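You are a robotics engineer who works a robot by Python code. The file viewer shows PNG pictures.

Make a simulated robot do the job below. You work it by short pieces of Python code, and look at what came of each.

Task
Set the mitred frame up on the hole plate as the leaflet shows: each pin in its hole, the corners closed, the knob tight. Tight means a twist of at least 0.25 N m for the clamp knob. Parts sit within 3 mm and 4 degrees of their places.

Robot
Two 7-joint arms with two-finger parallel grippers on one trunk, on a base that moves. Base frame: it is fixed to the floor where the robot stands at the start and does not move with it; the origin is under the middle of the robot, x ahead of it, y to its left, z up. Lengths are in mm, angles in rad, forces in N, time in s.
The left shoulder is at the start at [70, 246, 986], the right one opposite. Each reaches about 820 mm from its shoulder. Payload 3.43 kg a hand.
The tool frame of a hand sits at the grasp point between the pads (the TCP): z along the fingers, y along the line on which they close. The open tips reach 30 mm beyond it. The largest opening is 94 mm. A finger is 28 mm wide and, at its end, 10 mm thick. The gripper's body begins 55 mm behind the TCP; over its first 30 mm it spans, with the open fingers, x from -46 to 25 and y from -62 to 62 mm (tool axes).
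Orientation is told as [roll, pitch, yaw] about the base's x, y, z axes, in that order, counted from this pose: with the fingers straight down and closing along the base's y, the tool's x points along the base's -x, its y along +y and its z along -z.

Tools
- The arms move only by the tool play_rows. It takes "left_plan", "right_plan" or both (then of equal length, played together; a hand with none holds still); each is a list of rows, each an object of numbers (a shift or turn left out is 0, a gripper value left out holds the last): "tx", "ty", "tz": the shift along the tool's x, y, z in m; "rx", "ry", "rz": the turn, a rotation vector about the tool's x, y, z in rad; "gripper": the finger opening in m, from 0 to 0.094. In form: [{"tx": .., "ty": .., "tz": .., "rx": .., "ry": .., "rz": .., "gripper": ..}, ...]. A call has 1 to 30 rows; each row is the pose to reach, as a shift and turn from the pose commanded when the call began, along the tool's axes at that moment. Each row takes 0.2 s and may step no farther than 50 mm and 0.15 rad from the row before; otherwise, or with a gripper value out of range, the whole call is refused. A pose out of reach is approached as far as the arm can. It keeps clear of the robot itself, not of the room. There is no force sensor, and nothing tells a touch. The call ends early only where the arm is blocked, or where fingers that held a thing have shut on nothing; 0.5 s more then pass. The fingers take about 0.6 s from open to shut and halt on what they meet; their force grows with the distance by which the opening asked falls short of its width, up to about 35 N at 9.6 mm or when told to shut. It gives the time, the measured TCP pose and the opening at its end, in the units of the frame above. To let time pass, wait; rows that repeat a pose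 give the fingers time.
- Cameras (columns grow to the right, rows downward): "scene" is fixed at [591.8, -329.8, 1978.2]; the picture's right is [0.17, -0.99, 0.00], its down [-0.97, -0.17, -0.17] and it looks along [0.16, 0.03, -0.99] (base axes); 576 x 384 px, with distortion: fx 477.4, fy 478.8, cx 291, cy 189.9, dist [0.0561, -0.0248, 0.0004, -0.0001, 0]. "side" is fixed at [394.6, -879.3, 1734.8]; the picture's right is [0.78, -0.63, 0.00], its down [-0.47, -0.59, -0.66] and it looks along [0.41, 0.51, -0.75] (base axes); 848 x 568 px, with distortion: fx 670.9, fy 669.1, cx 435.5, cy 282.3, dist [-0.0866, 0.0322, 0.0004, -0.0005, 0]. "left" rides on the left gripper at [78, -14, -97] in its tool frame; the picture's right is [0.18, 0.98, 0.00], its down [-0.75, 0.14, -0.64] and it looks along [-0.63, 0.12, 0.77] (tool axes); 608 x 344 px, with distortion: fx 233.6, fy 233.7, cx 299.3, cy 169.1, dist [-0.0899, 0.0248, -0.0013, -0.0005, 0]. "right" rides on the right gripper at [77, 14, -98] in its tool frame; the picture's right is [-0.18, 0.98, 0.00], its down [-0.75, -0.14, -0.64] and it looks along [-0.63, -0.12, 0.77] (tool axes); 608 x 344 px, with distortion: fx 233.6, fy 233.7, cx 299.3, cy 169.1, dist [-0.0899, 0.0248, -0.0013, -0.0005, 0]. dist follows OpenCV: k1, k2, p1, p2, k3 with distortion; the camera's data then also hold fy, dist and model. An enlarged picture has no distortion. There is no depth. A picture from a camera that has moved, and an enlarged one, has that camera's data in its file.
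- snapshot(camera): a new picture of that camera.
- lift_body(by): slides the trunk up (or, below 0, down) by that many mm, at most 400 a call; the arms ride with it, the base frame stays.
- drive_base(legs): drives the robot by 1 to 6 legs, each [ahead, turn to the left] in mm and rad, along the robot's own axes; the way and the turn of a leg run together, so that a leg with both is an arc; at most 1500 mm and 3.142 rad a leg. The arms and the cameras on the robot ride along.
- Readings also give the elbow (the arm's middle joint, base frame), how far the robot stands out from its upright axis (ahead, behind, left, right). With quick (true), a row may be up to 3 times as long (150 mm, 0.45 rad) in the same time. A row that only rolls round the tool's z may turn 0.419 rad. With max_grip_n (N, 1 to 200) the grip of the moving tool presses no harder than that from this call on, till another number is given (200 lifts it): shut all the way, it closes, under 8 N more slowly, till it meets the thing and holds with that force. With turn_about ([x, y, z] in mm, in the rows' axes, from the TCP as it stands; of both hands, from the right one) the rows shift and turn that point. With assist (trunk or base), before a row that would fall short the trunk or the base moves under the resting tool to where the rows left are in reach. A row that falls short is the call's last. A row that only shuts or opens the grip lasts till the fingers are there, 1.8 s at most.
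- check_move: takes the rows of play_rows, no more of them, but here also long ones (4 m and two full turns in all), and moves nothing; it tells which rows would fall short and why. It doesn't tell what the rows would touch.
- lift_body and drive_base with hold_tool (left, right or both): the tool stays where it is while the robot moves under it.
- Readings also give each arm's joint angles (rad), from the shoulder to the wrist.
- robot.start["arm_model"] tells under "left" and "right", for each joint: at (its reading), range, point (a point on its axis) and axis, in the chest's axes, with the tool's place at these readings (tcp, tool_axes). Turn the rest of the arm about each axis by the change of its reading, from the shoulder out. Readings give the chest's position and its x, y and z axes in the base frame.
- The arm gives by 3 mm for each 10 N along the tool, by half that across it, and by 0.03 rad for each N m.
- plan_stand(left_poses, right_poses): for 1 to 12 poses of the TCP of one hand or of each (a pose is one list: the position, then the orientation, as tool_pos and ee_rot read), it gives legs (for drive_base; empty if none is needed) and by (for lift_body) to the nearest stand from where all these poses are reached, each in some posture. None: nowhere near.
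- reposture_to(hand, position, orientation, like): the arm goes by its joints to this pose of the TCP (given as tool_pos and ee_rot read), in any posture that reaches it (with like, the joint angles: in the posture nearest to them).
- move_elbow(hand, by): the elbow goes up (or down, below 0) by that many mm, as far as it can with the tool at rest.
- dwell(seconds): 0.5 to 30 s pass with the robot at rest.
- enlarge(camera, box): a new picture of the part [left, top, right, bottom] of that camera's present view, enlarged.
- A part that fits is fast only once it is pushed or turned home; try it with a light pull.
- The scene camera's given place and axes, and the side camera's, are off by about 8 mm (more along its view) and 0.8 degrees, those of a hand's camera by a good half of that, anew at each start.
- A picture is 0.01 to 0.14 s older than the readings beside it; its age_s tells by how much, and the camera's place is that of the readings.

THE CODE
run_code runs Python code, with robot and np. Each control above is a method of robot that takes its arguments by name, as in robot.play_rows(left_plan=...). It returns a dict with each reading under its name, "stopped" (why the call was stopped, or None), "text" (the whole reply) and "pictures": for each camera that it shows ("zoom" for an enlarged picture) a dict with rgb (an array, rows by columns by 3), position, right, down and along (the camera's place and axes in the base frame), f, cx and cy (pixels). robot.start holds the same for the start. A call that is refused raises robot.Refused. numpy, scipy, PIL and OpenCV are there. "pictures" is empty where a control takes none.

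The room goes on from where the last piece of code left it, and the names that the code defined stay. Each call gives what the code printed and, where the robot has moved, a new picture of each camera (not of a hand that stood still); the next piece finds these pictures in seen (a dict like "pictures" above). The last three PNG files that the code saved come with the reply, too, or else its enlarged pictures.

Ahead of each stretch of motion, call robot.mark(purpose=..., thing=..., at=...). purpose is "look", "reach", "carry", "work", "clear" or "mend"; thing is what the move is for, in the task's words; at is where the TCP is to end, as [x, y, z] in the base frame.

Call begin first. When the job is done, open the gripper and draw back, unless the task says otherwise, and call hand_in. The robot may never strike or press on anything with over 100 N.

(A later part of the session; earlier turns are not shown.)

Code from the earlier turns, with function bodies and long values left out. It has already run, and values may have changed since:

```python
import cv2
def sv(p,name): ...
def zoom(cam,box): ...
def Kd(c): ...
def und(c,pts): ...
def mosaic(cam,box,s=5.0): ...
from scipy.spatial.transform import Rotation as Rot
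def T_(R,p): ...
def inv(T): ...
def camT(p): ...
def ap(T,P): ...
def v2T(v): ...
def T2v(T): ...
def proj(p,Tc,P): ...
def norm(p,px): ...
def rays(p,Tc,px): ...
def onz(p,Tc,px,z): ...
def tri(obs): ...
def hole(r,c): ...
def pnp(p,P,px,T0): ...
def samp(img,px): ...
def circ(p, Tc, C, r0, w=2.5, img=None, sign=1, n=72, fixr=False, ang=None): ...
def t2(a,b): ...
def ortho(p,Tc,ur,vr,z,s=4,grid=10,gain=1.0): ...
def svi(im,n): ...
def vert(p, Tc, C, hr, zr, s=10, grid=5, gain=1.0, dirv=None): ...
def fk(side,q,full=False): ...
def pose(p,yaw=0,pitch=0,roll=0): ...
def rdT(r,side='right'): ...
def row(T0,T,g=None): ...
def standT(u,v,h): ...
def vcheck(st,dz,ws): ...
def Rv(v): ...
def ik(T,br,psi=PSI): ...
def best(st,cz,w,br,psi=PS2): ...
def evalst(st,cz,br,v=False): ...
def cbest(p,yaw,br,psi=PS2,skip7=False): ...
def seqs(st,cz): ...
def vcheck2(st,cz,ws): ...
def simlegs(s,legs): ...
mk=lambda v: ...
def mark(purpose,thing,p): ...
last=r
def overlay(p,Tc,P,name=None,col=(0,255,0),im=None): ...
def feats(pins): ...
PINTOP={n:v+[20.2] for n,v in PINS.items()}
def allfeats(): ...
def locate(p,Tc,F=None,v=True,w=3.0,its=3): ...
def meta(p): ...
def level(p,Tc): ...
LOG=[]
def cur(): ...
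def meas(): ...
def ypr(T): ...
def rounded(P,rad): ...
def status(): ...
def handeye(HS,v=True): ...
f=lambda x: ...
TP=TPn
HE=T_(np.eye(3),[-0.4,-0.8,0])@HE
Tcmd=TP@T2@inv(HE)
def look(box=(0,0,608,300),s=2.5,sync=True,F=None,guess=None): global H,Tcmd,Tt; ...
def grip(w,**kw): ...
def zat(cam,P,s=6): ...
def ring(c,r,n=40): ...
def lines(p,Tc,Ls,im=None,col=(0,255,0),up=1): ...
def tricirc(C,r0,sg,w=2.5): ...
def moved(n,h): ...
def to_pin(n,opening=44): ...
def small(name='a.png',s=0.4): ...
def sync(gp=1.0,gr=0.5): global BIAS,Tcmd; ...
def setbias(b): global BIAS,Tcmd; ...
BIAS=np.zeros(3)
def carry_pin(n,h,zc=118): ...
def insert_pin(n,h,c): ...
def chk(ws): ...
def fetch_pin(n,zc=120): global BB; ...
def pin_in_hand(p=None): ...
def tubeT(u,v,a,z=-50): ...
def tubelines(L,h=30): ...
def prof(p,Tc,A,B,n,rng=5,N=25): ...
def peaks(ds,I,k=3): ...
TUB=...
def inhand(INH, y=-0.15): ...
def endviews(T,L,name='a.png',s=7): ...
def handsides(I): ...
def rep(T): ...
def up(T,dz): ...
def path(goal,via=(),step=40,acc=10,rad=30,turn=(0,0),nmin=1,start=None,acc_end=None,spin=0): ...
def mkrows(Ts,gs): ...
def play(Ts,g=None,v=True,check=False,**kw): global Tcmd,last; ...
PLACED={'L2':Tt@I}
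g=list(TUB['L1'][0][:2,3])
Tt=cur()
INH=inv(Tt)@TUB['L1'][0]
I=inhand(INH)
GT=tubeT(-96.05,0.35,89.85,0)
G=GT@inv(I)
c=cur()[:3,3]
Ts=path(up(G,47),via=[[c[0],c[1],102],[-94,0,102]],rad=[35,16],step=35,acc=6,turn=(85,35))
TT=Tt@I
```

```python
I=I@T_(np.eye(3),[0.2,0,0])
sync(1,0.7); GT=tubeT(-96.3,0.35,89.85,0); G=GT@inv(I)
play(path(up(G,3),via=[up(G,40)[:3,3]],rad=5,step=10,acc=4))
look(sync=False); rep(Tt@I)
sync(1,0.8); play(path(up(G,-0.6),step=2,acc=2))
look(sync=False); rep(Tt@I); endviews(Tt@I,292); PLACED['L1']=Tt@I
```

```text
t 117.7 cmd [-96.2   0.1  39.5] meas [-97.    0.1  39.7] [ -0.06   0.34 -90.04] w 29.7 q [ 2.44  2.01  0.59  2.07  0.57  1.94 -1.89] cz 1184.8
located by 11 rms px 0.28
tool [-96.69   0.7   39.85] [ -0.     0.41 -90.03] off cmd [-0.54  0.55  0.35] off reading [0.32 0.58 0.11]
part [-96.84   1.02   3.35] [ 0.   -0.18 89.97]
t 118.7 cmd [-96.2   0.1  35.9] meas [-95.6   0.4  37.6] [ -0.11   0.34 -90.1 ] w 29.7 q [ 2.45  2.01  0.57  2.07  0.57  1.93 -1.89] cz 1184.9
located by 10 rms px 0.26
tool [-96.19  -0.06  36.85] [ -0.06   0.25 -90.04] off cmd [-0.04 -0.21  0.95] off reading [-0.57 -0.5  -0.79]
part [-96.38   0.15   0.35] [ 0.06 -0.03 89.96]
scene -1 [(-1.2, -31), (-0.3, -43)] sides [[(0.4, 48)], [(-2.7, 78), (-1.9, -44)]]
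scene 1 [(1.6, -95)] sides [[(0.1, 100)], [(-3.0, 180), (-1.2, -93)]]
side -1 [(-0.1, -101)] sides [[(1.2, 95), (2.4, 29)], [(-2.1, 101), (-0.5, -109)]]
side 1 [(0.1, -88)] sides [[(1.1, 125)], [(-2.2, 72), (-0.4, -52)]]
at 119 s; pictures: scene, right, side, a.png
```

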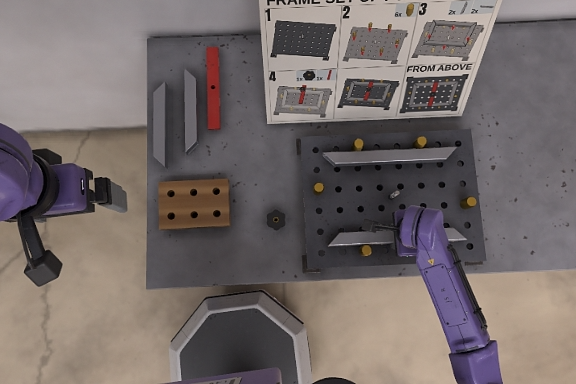

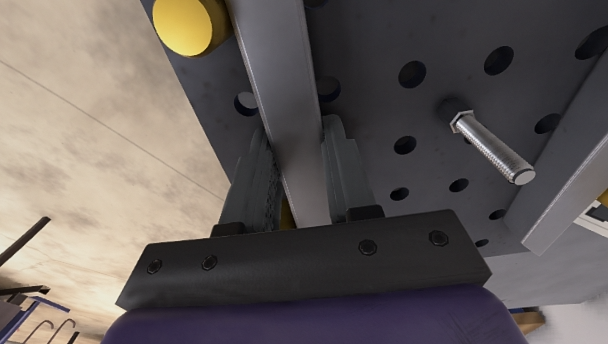

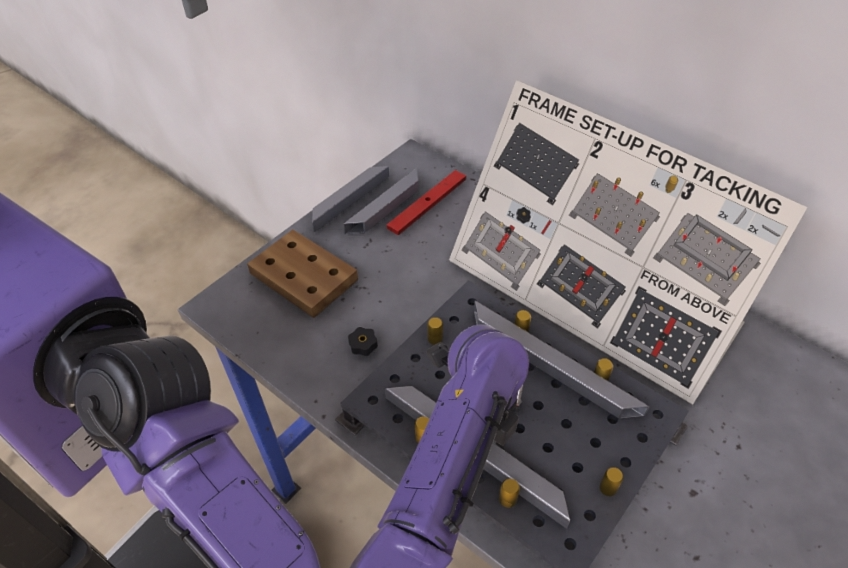

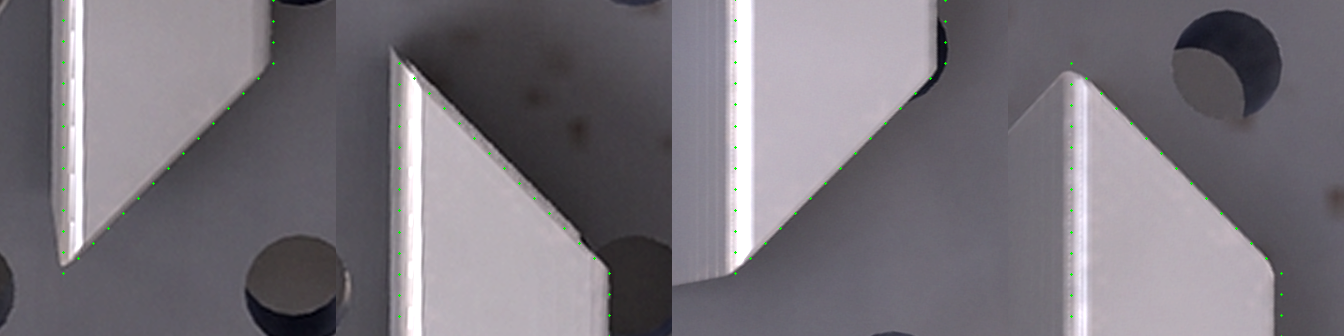

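```python
def stand():
    x,y,h=last['robot x, y, heading']; p=ap(inv(TP),[x,y,0]); return p[0],p[1],np.degrees(h-np.arctan2(TP[1,0],TP[0,0]))
st0=stand(); print(st0)
def standT(u,v,h): return T_(Rot.from_euler('z',h,degrees=True).as_matrix(),[u,v,-852.4])
TUB['S1']=(tubeT(214.7,560.4,179.6),192.); TUB['S2']=(tubeT(248.7,482.2,-0.03),192.)
for cz in (1185,1130):
  for h in (15,20,25,30,35,40,45,50):
    o=[]
    for p in ([224,560,-13],[9,-146,36],[9,-146,110],[240,482,-13],[-9,146,36],[-9,146,110],[312,427,-19],[0,0,60],[0,0,120]):
        m,q,ps=best((st0[0],st0[1],h),cz,pose(p,-180),1); o.append('%5.2f'%m)
    print(cz,h,*o)
def vchk(h,ws,dz=0):
    s=stand(); B=standT(*s)@inv(standT(s[0],s[1],h)); B[2,3]-=dz
    return [(list(ap(B,p)),y+s[2]-h) for p,y in ws]
for h in (26,28,30,32,34):
    print(h,end=' '); chk([([-96,0,125],-90)]+vchk(h,[([224,560,80],-180),([224,560,-13],-180),([224,560,120],-180),([70,0,120],-180),([9,-146,120],-180),([9,-146,36],-180),([9,-146,120],-180),([70,0,120],-180),([240,482,80],-180),([240,482,-13],-180),([-9,146,100],-180),([-9,146,36],-180)]))
```

```text
(np.float64(-481.9945972945957), np.float64(434.3800458489826), np.float64(4.613219244579546))
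1185 15 -9.00  0.27  0.33 -9.00  0.38  0.19 -9.00  0.22  0.26
1185 20 -9.00  0.34  0.27 -9.00  0.34  0.24 -9.00  0.32  0.27
1185 25 -9.00  0.28  0.13  0.01  0.25  0.25 -9.00  0.22  0.14
1185 30  0.03  0.18  0.05  0.38  0.21  0.16 -9.00  0.13  0.06
1185 35  0.39  0.12 -0.01  0.58  0.12  0.07 -9.00  0.08  0.00
1185 40  0.59  0.07 -0.05  0.73  0.06  0.02  0.15  0.04 -0.03
1185 45  0.74  0.03 -0.09  0.84  0.03 -0.02  0.38  0.01 -0.06
1185 50  0.86  0.00 -0.11  0.94  0.01 -0.04  0.52 -0.00 -0.07
1130 15 -9.00  0.27  0.36 -9.00  0.24  0.04 -9.00  0.25  0.43
1130 20 -9.00  0.31  0.13 -9.00  0.25  0.24 -9.00  0.28  0.19
1130 25 -9.00  0.17  0.01  0.26  0.26  0.25 -9.00  0.15  0.06
1130 30  0.27  0.08 -0.06  0.51  0.17  0.13 -9.00  0.07 -0.02
1130 35  0.51  0.02 -0.11  0.68  0.08  0.03  0.02  0.01 -0.07
1130 40  0.69 -0.02 -0.15  0.82  0.03 -0.03  0.34 -0.03 -0.10
1130 45  0.82 -0.06 -0.18  0.93 -0.01 -0.06  0.51 -0.05 -0.13
1130 50  0.94 -0.08 -0.21  1.02 -0.03 -0.09  0.63 -0.07 -0.15
26 right hand would fall short: row 3, 4 (row 3: the arm is stretched; short by 70.0 mm and 0.0 rad; another posture of the arm reaches the last pose; with assist the robot looks for a place from which the rows are in reach)
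28 right hand would fall short: row 3 (row 3: the arm is stretched; short by 21.0 mm and 0.0 rad; another posture of the arm reaches the last pose; with assist the robot looks for a place from which the rows are in reach)
30 every row is in reach
32 every row is in reach
34 every row is in reach
at 119 s; pictures: scene, side
```

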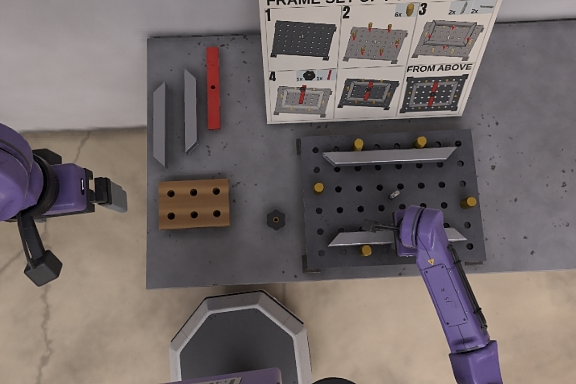

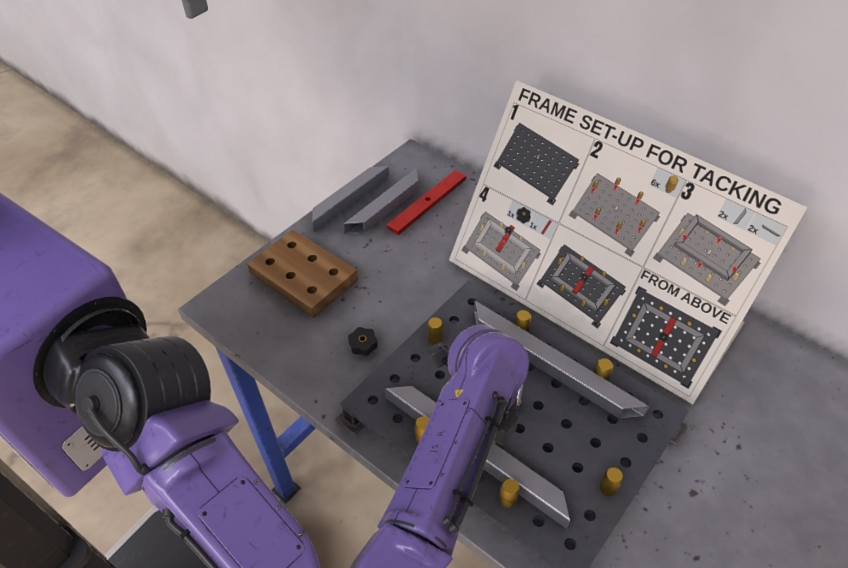

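```python
PINPL=dict(PINTOP); PINTOP={}
c=cur()[:3,3]; mark('clear','long tube',[c[0],c[1],115]); grip(48,v=False)
play(path(pose([c[0],c[1],115],-90),step=30,acc=10))
g=list(ap(TUB['S1'][0],[-9,0,0])[:2]); print(g)
def turn_to(h):
    global Tcmd,last,BIAS
    s=stand(); off=Rot.from_matrix(rdT(last)[:3,:3].T@Tcmd[:3,:3]).as_matrix()
    last=robot.drive_base(legs=[[0,float(np.radians(h-s[2]))]])
    Tcmd=rdT(last); Tcmd[:3,:3]=Tcmd[:3,:3]@off; BIAS=np.zeros(3)
    print('stand',np.round(stand(),1),last['stopped']); status(); assert not last['stopped']
mark('reach','short tube',g+[-13.5])
turn_to(33.5)
play(path(pose(g+[40],179.6),via=[g+[110]],rad=60,step=40,acc=10,turn=(0,10)),check=True)
H=mosaic('right',[0,0,608,300],2.5)
def scene_overlay(p,Tc,names,name='a.png',s=0.7):
    im=overlay(p,Tc,[f[0] for f in allfeats() if ap(inv(Tc),f[0])[2]>20])
    for T,L in names: im=lines(p,inv(T)@Tc,tubelines(L),im=im)
    svi(cv2.resize(im,None,fx=s,fy=s,interpolation=cv2.INTER_AREA),name)
scene_overlay(H,meas()@HE,[TUB['S1'],TUB['S2']])
```

```text
t 120.9 cmd [-96.2   0.1 115. ] meas [-96.8   0.4 114.3] [  0.11  -0.23 -89.98] w 47.6 q [ 2.37  1.95  0.84  2.13  0.6   2.16 -1.98] cz 1184.4
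[np.float64(223.69978067634855), np.float64(560.3371686573183)]
stand [-486.6  440.1   33.2] None
t 123.2 cmd [ 65.8 239.3 116. ] meas [ 65.8 239.3 116. ] [  0.06  -0.23 -61.51] w 47.6 q [ 2.37  1.95  0.84  2.13  0.6   2.16 -1.98] cz 1184.4
t 127.5 cmd [223.7 560.3  40. ] meas [223.6 559.   40. ] [ -0.11   0.17 179.78] w 47.6 q [1.66 0.41 0.9  0.8  1.7  1.41 0.44] cz 1184.9
at 127 s; pictures: scene, right, left, side, a.png
```

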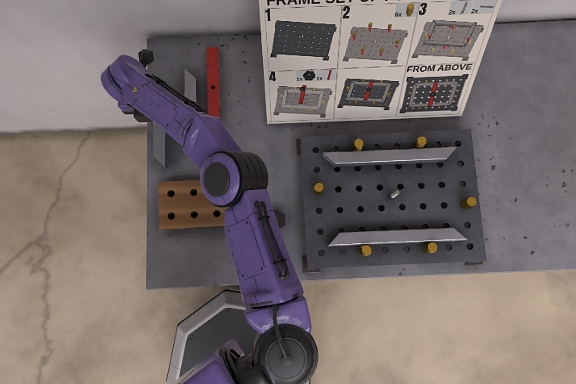

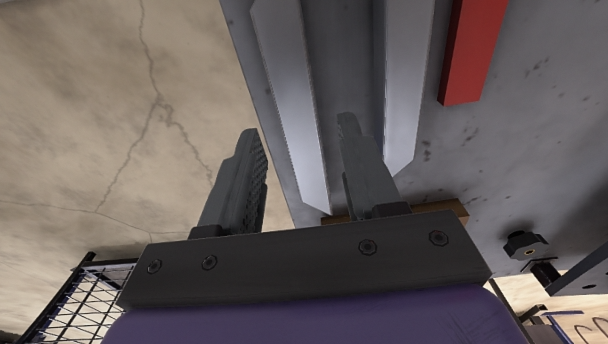

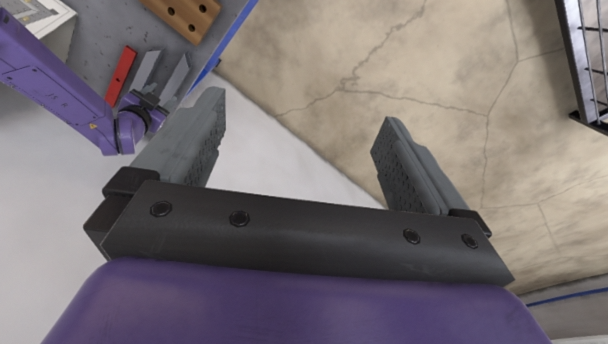

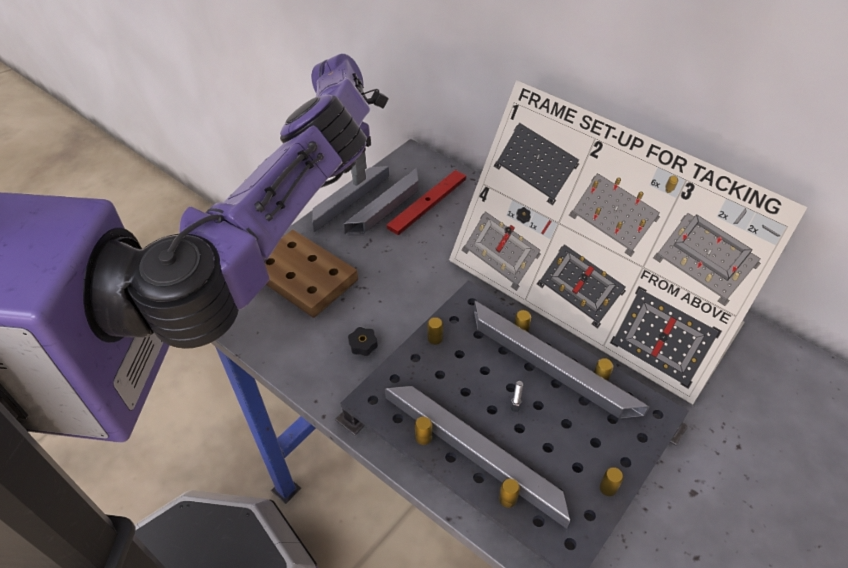

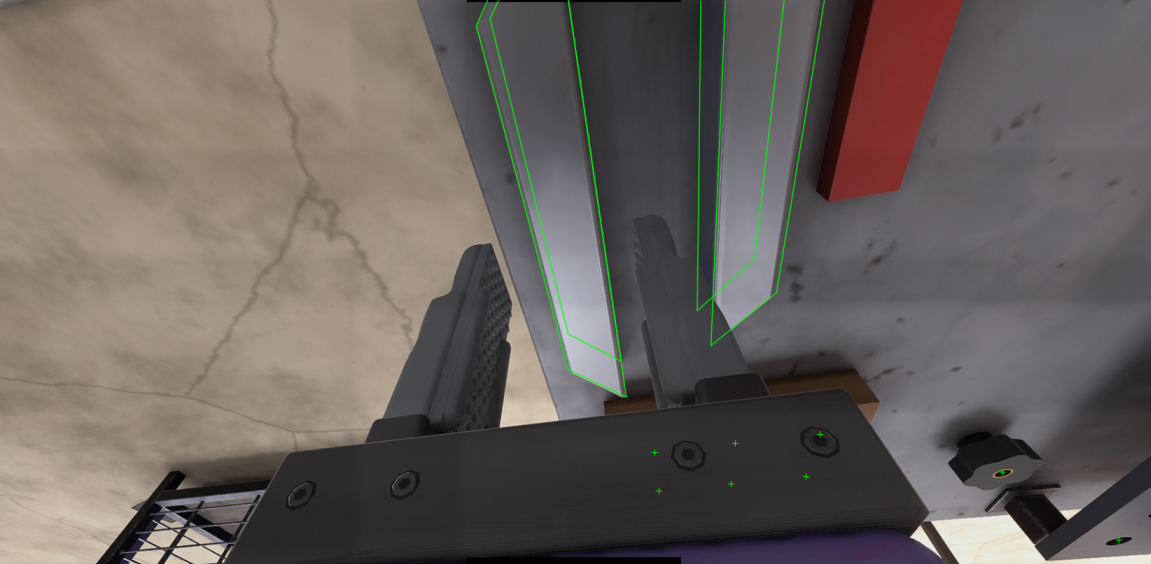

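```python
for n,p in PINPL.items():
    o=tricirc(p,10.5,-1,w=1.5); print(n,o[0][0].round(2),round(o[0][1],2),round(o[1][2],2),round(o[2][2],2))
    if min(o[1][2],o[2][2])>0.7: PINTOP[n]=list(o[0][0])
for n in ('L1','L2'):
    T=PLACED[n]; PLACED[n]=tubeT(T[0,3],T[1,3],np.degrees(np.arctan2(T[1,0],T[0,0])),0); rep(PLACED[n])
endviews(PLACED['L1'],292)
Tt=meas(); sync(0.8,0.4)
Tg=pose(g+[-13.5],179.6); I=inhand(inv(Tg)@TUB['S1'][0])
GT=tubeT(-0.5,-146.7,179.9,0); G=GT@inv(I)
Ts=path(up(G,47),via=[g+[110],[95,320,121],[G[0,3],G[1,3],121]],rad=[75,100,28],step=38,acc=7,turn=(85,35),start=Tg); print(len(Ts))
print(robot.check_move(right_plan=mkrows([Tg]+Ts[1:],[None]*40))['text'])
```

```text
B2 [124.84 -74.74  41.83] 0.08 0.72 0.78
A2 [ -24.65 -174.89   41.92] 0.0 0.89 0.97
B1 [-124.94  -74.71   41.78] 0.05 0.78 0.69
A1 [125.39  74.83  41.96] 0.01 0.67 0.82
B0 [-124.77   75.32   41.92] 0.04 0.85 0.75
A0 [ 24.81 175.02  41.96] 0.03 1.0 0.97
part [-96.38   0.15   0.  ] [ 0.    0.   89.96]
part [95.86 -0.12  0.  ] [  0.     0.   -90.19]
scene -1 [(-1.0, -34), (-0.1, -47)] sides [[(0.4, 70)], [(-2.7, 175), (-2.0, -103)]]
scene 1 [(-0.4, -33), (1.6, -78)] sides [[(0.1, 91)], [(-3.1, 176), (-1.3, -100)]]
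side -1 [(0.1, -100)] sides [[(1.1, 92), (2.2, 30)], [(-2.3, 110), (-0.6, -120)]]
side 1 [(0.5, -78)] sides [[(0.9, 120)], [(-2.5, 95), (-1.1, -65)]]
29
every row is in reach
at 127 s; pictures: scene, side, a.png
```

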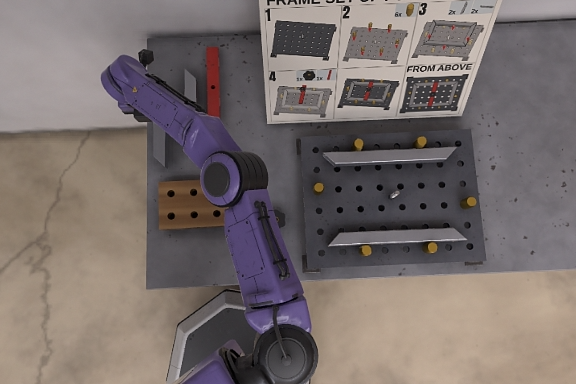

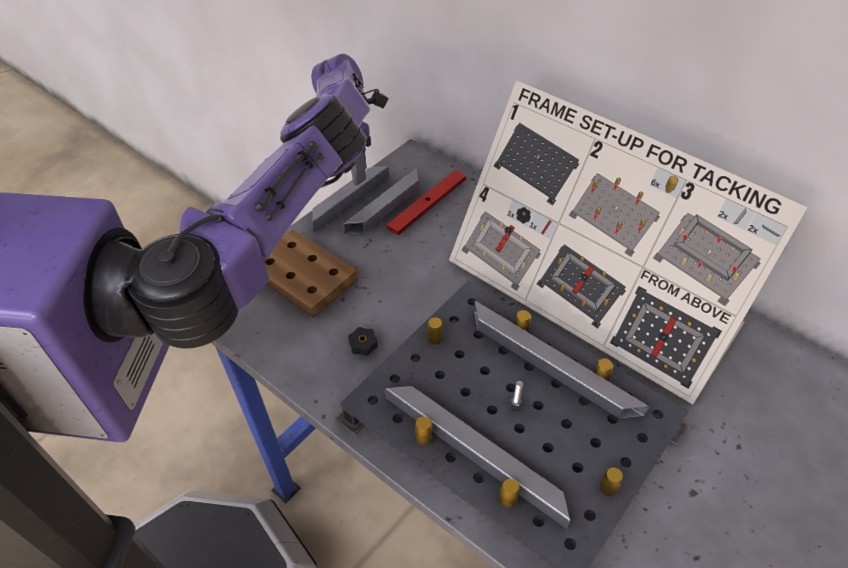

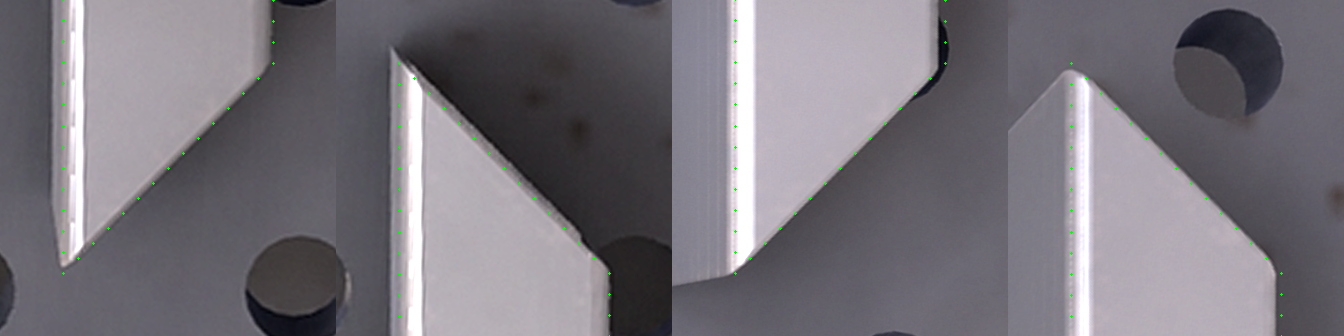

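```python
play(path(Tg,step=20,acc=8),check=True)
Tt=cur(); Tt[:3,:3]=meas()[:3,:3]; Tt[:3,3]=0.5*(Tt[:3,3]+meas()[:3,3]); I=inhand(inv(Tt)@TUB['S1'][0])
assert np.linalg.norm(meas()[:3,3]-cur()[:3,3])<3
grip(0); assert 26<last['right_gripper_width']<32
GT=tubeT(-0.65,-147.15,179.9,0); G=GT@inv(I); c=cur()[:3,3]
Ts=path(up(G,48),via=[[c[0],c[1],110],[95,320,121],[G[0,3],G[1,3],121]],rad=[75,100,28],step=38,acc=7,turn=(85,35))
mark('carry','short tube',G[:3,3]); play(Ts,check=True)
look(sync=False); small('c.png'); TT=Tt@I; rep(TT); endviews(TT,192); print(handsides(I))
```

```text
t 129.0 cmd [223.7 560.3 -13.5] meas [224.3 560.6 -13.9] [ -0.11   0.17 179.89] w 47.6 q [1.52 0.34 0.93 0.65 1.72 1.35 0.41] cz 1184.9
t 129.5 cmd [223.7 560.3 -13.5] meas [224.5 560.5 -13.8] [ -0.06   0.17 179.66] w 29.7 q [1.52 0.34 0.93 0.64 1.72 1.35 0.41] cz 1184.9
t 135.7 cmd [   8.7 -147.3   84.3] meas [   9.  -147.1   85.7] [  0.34   0.17 179.72] w 29.7 q [ 2.02  2.34  1.4   1.42  0.53  2.07 -1.03] cz 1184.1
located by 16 rms px 0.1
tool [   8.28 -147.56   85.51] [  0.3    0.14 179.74] off cmd [-0.37 -0.25  1.19] off reading [-0.73 -0.42 -0.23]
part [  -1.04 -147.56   49.19] [  0.3   -0.03 179.74]
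scene -1 [(-0.7, -52), (2.8, -21)] sides [[(-0.9, 38), (0.4, 13)], [(-1.1, -48)]]
scene 1 [(0.5, 10), (1.3, -8)] sides [[(-0.9, 40), (0.3, 19)], [(-3.8, 3), (0.0, 7)]]
side -1 [(-4.4, 7), (1.5, -9)] sides [[(-2.0, 7), (0.4, 8)], [(2.6, 4), (4.6, 4)]]
side 1 [(1.3, -44), (2.1, -46)] sides [[(0.3, 106)], [(-2.7, 37), (2.5, -70)]]
[[[(1.3, 29), (2.1, 55)], [(-1.9, -76), (0.1, -82)]], [[(0.7, -62), (2.0, 45)], [(-2.9, -39)]]]
at 136 s; pictures: scene, right, side, c.png, a.png
```

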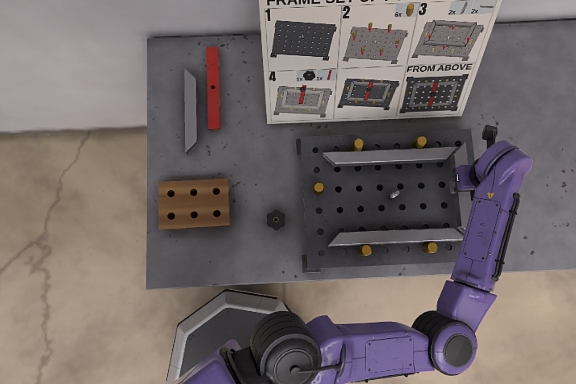

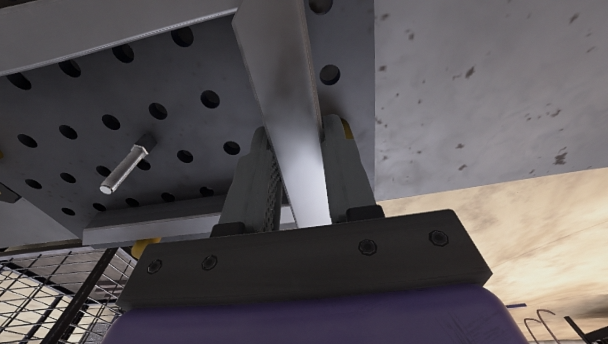

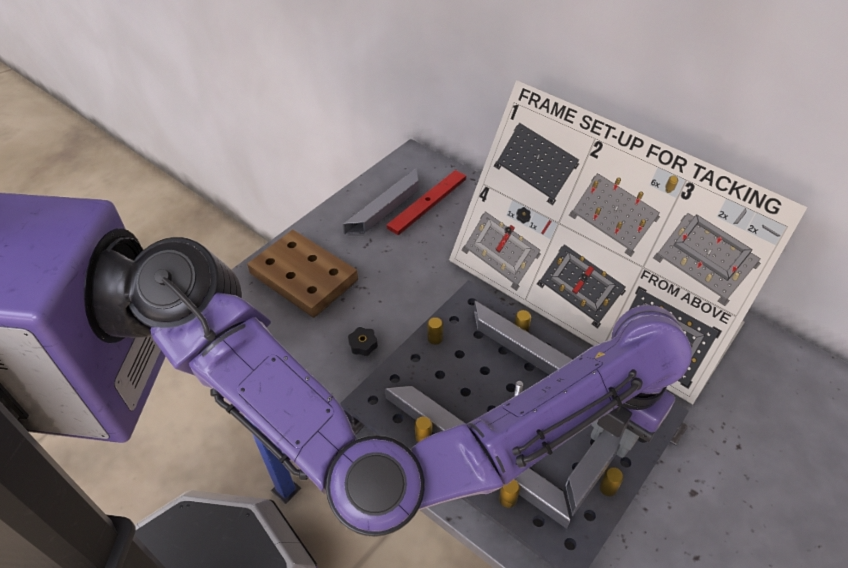

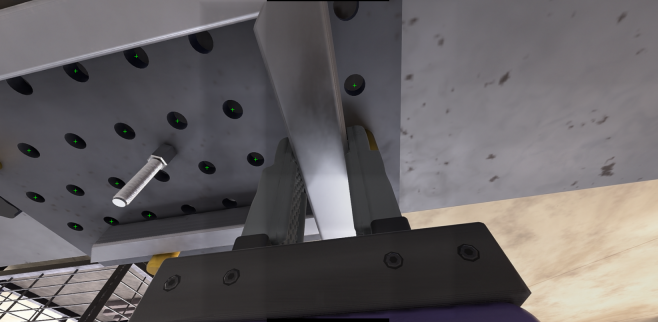

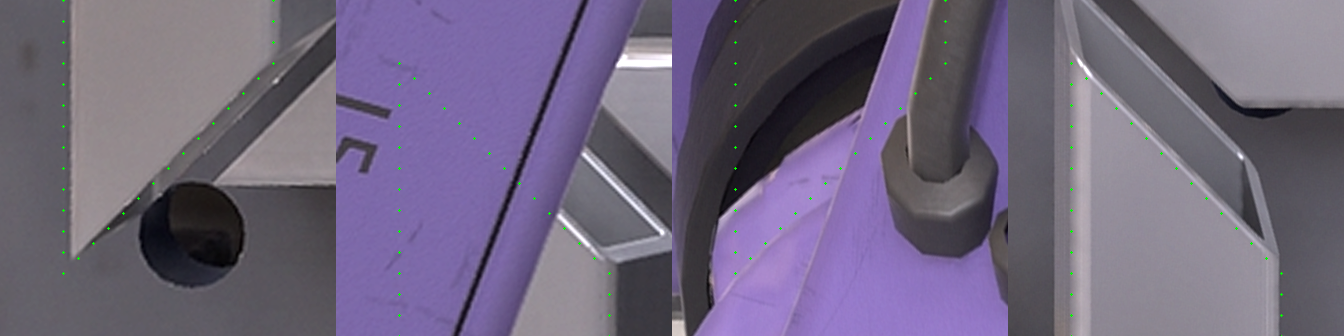

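```python
def rsq(h,r,n=5):
    o=[]
    for k_,(sy,sz) in enumerate(((1,1),(-1,1),(-1,-1),(1,-1))):
        for a in np.linspace(k_*np.pi/2,(k_+1)*np.pi/2,n): o.append([sy*(h-r)+r*np.cos(a),sz*(h-r)+r*np.sin(a)])
    return np.array(o+o[:1])
def endlines(L):
    Ls=[]
    for sg in (-1,1):
        for h,r in ((15,2.5),(13,.8)):
            p=rsq(h,r); Ls.append(np.c_[sg*(L/2+p[:,0]),p[:,0],15+p[:,1]])
    return Ls
def dots(p,Tc,Ls,im,up,sp=2.0,col=(0,255,0)):
    for L in Ls:
        s=np.r_[0,np.cumsum(np.linalg.norm(np.diff(L,axis=0),axis=1))]; t=np.arange(0,s[-1],sp)
        P=np.c_[[np.interp(t,s,L[:,j]) for j in range(3)]].T
        for x,y in (proj(p,Tc,P)+.5)*up-.5: 
            if abs(x)<1e4 and abs(y)<1e4: cv2.circle(im,(int(x*16),int(y*16)),16,col,-1,cv2.LINE_AA,4)
    return im
def cropview(z,Tc,Ls,P,up=2,hw=230,gain=1.5,sp=2.0):
    im=cv2.resize((z['rgb']*gain).clip(0,255).astype(np.uint8),None,fx=up,fy=up,interpolation=cv2.INTER_CUBIC); im=dots(z,Tc,Ls,im,up,sp)
    x,y=(proj(z,Tc,np.array(P,float))*up).astype(int); im=np.pad(im,((1000,1000),(1000,1000),(0,0)))
    return im[y+1000-hw:y+1000+hw,x+1000-hw:x+1000+hw]
ZV=[(zat('scene',ap(TT,[-96,0,20])),-1),(zat('scene',ap(TT,[96,0,20])),1),(zat('side',ap(TT,[96,0,20])),1)]
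def show(T,ZV,L=192.4,name='a.png'):
    ims=[cropview(z,inv(T)@z['T'],endlines(L),[sg*L/2,0,17],up=3.2 if z['rgb'].shape[1]<600 else 2,hw=200) for z,sg in ZV]
    ims.append(cropview(H,inv(T)@H['T'],endlines(L),[np.sign(ap(inv(T),H['T'][:3,3])[0])*70,-10,25],up=2,hw=200))
    svi(np.hstack(ims),name)
show(TT,ZV)
```

```text
at 136 s; pictures: a.png
```

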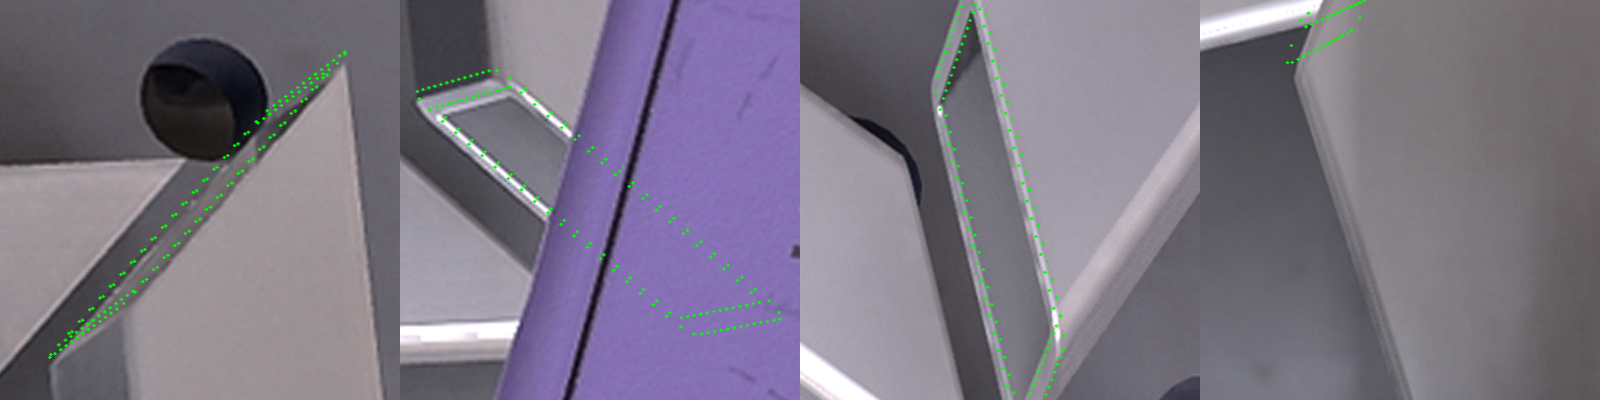

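```python
I2=I@T_(np.eye(3),[1.05,0,0]); show(Tt@I2,ZV); rep(Tt@I2)
```

```text
part [  -2.09 -147.56   49.19] [  0.3   -0.03 179.74]
at 136 s; pictures: a.png
```

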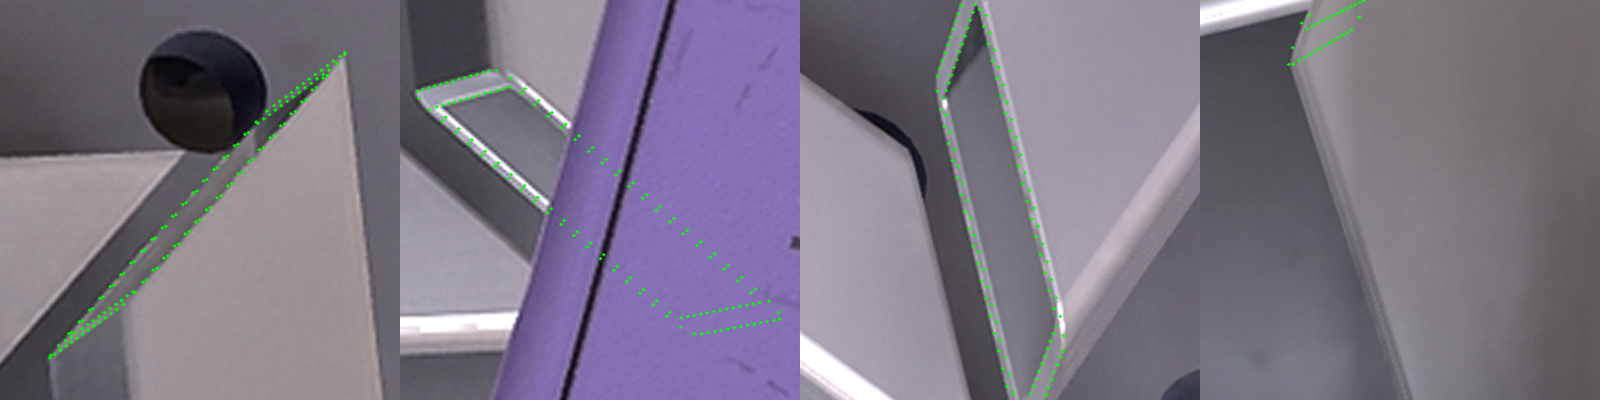

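```python
I=I@T_(np.eye(3),[1.1,0,0])
def gaps(T,LS=192.3,LL=292.4):
    # signed mitre gaps (far, near) at the centre line
    o=[]
    for n in ('L2','L1'):
        E=ap(inv(PLACED[n])@T,[[-LS/2,0,0],[LS/2,0,0]]); e=E[np.argmin(abs(E[:,1]))]
        o.append((abs(e[0])-LL/2-e[1])/np.sqrt(2))
    return np.array(o)
sync(1,0.7); GT=tubeT(-0.45,-147.15,179.87,0); print(gaps(GT)); G=GT@inv(I)
play(path(up(G,33.5),step=8,acc=4))
look(sync=False); rep(Tt@I); gp=gaps(Tt@I); print(gp)
```

```text
[0.519 0.548]
t 137.0 cmd [  10.  -147.3   69.8] meas [   9.7 -146.7   69.5] [  0.34   0.06 179.72] w 29.7 q [ 2.06  2.34  1.36  1.4   0.53  2.03 -1.01] cz 1184.1
located by 18 rms px 0.11
tool [  10.64 -147.41   69.27] [  0.24   0.11 179.72] off cmd [ 0.69 -0.09 -0.55] off reading [ 0.92 -0.72 -0.27]
part [   0.2  -147.36   32.96] [  0.24  -0.07 179.72]
[0.387 0.974]
at 137 s; pictures: scene, right, side, 494_zoom.png, 495_zoom.png, 496_zoom.png
```

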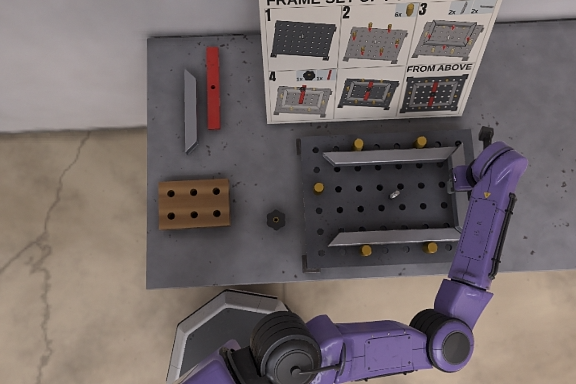

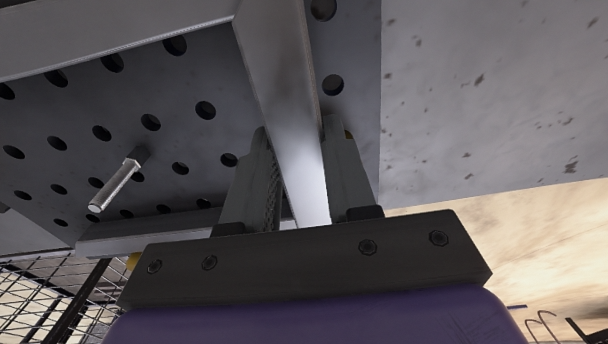

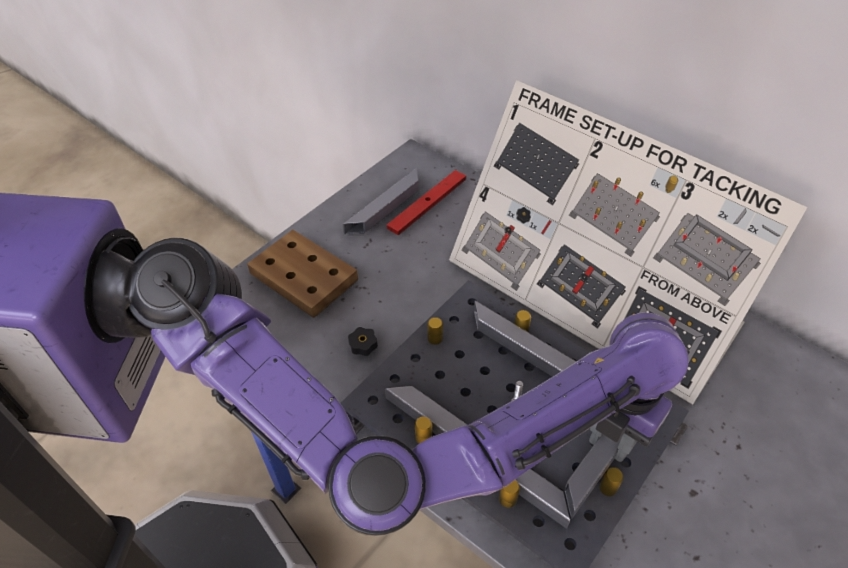

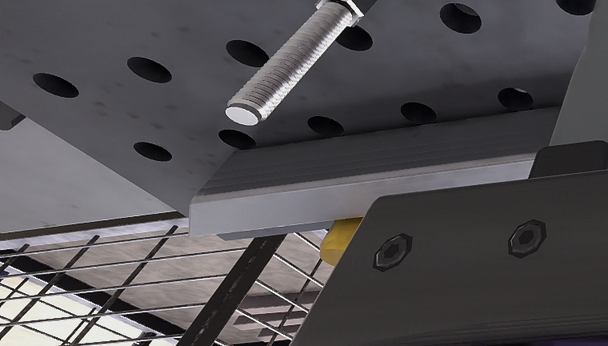

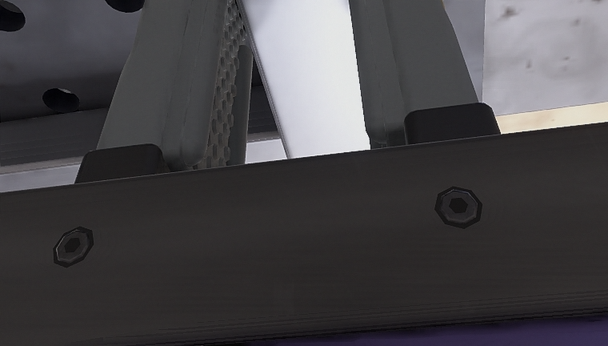

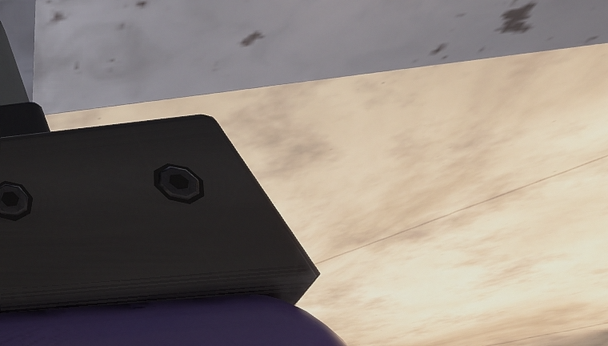

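```python
def shifted(d): T=cur(); T[:3,3]+=d; return T
def cornerviews(cs,name='a.png',s=7):
    rows=[]
    for cam in ('scene','side'):
        rows.append(np.hstack([ortho(z,z['T'],(su*96-24,su*96+24),(sv_*146-24,sv_*146+24),30,s=s,grid=0,gain=1.4) for su,sv_ in cs for z in [zat(cam,[su*96,sv_*146,30])]]))
    svi(np.hstack(rows) if len(cs)<=2 else np.vstack(rows),name)
sync(1,0)
play(path(shifted([-0.4,0.1,-31.5]),step=6,acc=3))
look(sync=False); rep(Tt@I); gp=gaps(Tt@I); print(gp)
assert abs((Tt@I)[2,3]-1.5)<1.3
sync(1,0)
d=[(gp[0]-gp[1])/np.sqrt(2),gp.mean()*np.sqrt(2)+0.15,-(Tt@I)[2,3]-0.4]; print(d)
mark('work','short tube',shifted(d)[:3,3])
play([shifted([d[0]*.6,d[1]*.6,d[2]*.2]),shifted([d[0],d[1],d[2]*.5]),shifted(d)])
look(sync=False); rep(Tt@I); print(gaps(Tt@I)); cornerviews([(1,-1),(-1,-1)])
```

```text
t 138.9 cmd [  10.2 -147.3   37.8] meas [  10.1 -146.6   36.2] [  0.34   0.17 179.72] w 29.7 q [ 2.12  2.36  1.28  1.38  0.53  1.96 -0.99] cz 1184.1
located by 14 rms px 0.06
tool [   9.79 -147.52   37.41] [  0.23   0.1  179.72] off cmd [-0.45 -0.21 -0.35] off reading [-0.27 -0.97  1.17]
part [  -0.66 -147.47    1.11] [  0.23  -0.07 179.72]
[1.069 0.448]
[np.float64(0.4387321108366606), np.float64(1.2223657048694476), np.float64(-1.5067536694522459)]
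t 139.7 cmd [  10.2 -146.3   35.9] meas [  10.5 -146.3   36.3] [  0.34   0.17 179.72] w 29.7 q [ 2.13  2.36  1.28  1.38  0.53  1.95 -0.99] cz 1184.1
located by 14 rms px 0.09
tool [  10.64 -146.61   36.25] [  0.24   0.13 179.73] off cmd [ 0.41 -0.32  0.35] off reading [ 0.13 -0.27 -0.09]
part [   0.22 -146.57   -0.06] [  0.24  -0.04 179.72]
[-0.192  0.434]
at 140 s; pictures: scene, right, side, a.png
```

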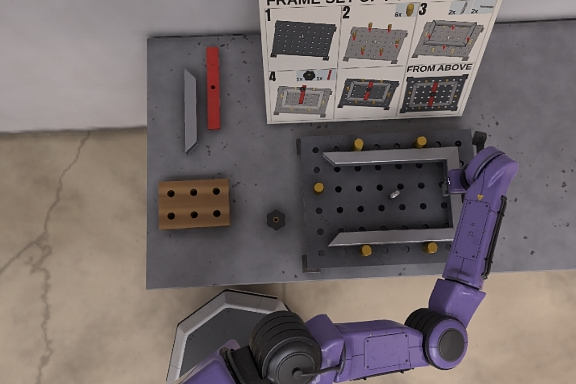

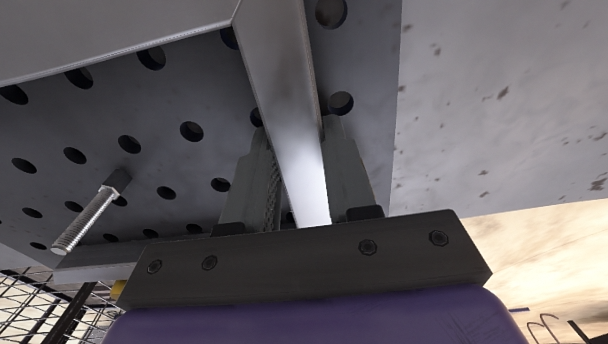

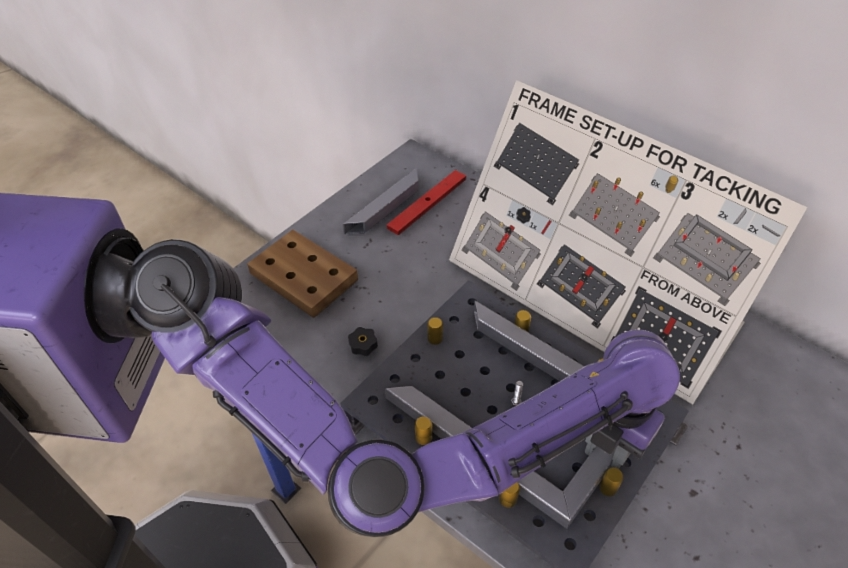

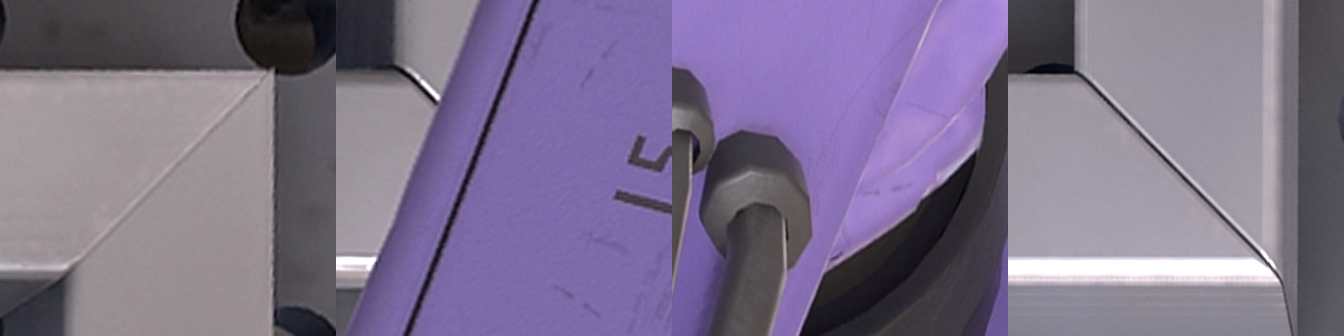

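```python
d=[-0.5,0.45,0]; play([shifted(np.array(d)*.5),shifted(d)])
look(sync=False); rep(Tt@I); print(gaps(Tt@I)); cornerviews([(1,-1),(-1,-1)]); PLACED['S1']=Tt@I
```

```text
t 140.5 cmd [   9.7 -145.8   35.9] meas [   9.8 -146.4   36.3] [  -0.06    0.17 -179.99] w 29.7 q [ 2.13  2.36  1.28  1.38  0.54  1.96 -0.99] cz 1184.1
located by 15 rms px 0.08
tool [   9.84 -146.04   36.32] [ -0.17   0.12 179.87] off cmd [ 0.11 -0.19  0.42] off reading [ 0.06  0.35 -0.02]
part [  -0.59 -145.76    0.01] [ -0.17  -0.05 179.87]
[-0.36  -0.538]
at 141 s; pictures: scene, side, a.png
```

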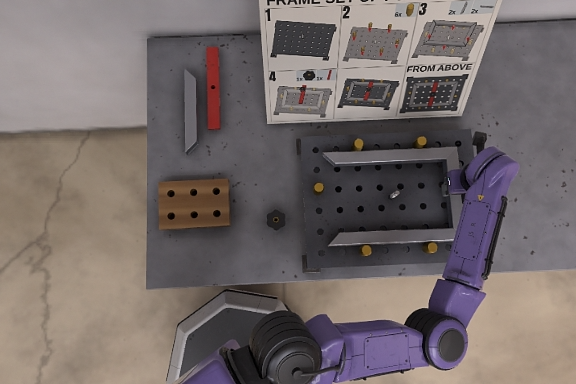

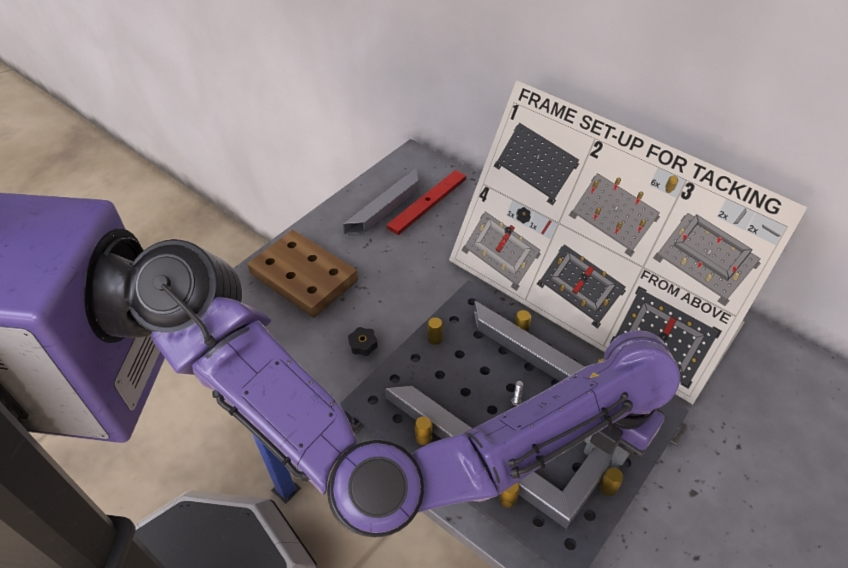

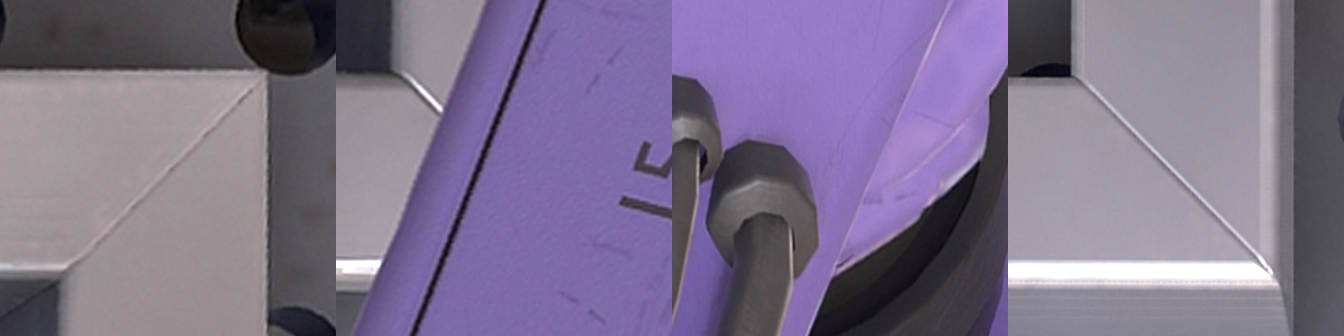

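```python
g=list(ap(TUB['S2'][0],[-9,0,0])[:2]); c=cur()[:3,3]
Ts=path(pose(g+[40],179.97),via=[[c[0],c[1],125],[120,320,125],g+[110]],rad=[45,100,50],step=42,acc=10); print(len(Ts))
print(robot.check_move(right_plan=mkrows(Ts,[None]*40))['text'])
mark('clear','short tube',[c[0],c[1],100]); grip(48,v=False)
mark('reach','short tube',g+[-13.5]); play(Ts,check=True)
H=mosaic('right',[0,0,608,300],2.5); scene_overlay(H,meas()@HE,[TUB['S2']],'c.png')
endviews(PLACED['L1'],292,'a.png'); endviews(PLACED['L2'],292,'b.png')
```

```text
24
every row is in reach
t 146.6 cmd [239.7 482.2  40. ] meas [237.4 482.5  42.5] [  -0.06    0.29 -179.99] w 47.9 q [1.75 0.61 0.83 0.99 1.7  1.34 0.42] cz 1185.3
scene -1 [(-0.8, 164), (0.1, -129)] sides [[(0.9, 72)], [(-2.2, 175), (-1.4, -106)]]
scene 1 [(-0.1, -35), (1.9, -74)] sides [[(0.0, 93)], [(-3.2, 174), (-1.4, -94)]]
side -1 [(-0.6, 80), (0.1, -50)] sides [[(1.6, 105)], [(-1.7, 110), (0.0, -119)]]
side 1 [(0.8, -68)] sides [[(0.8, 123)], [(-2.6, 97), (-1.1, -65)]]
scene -1 [(-0.3, 88), (0.5, -140)] sides [[(0.4, 152), (1.9, -144)], [(-0.9, -113)]]
scene 1 [(-1.3, 26), (-0.4, -52)] sides [[(0.9, 131), (2.2, -84)], [(-0.4, -74)]]
side -1 [(0.3, -60)] sides [[(-0.1, 88), (1.6, -67)], [(-1.5, -119)]]
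side 1 [(-0.9, 37), (-0.1, -61)] sides [[(-0.9, 104), (1.0, -117)], [(-2.4, -36), (-1.0, -90)]]
at 147 s; pictures: scene, right, side, c.png, a.png, b.png
```

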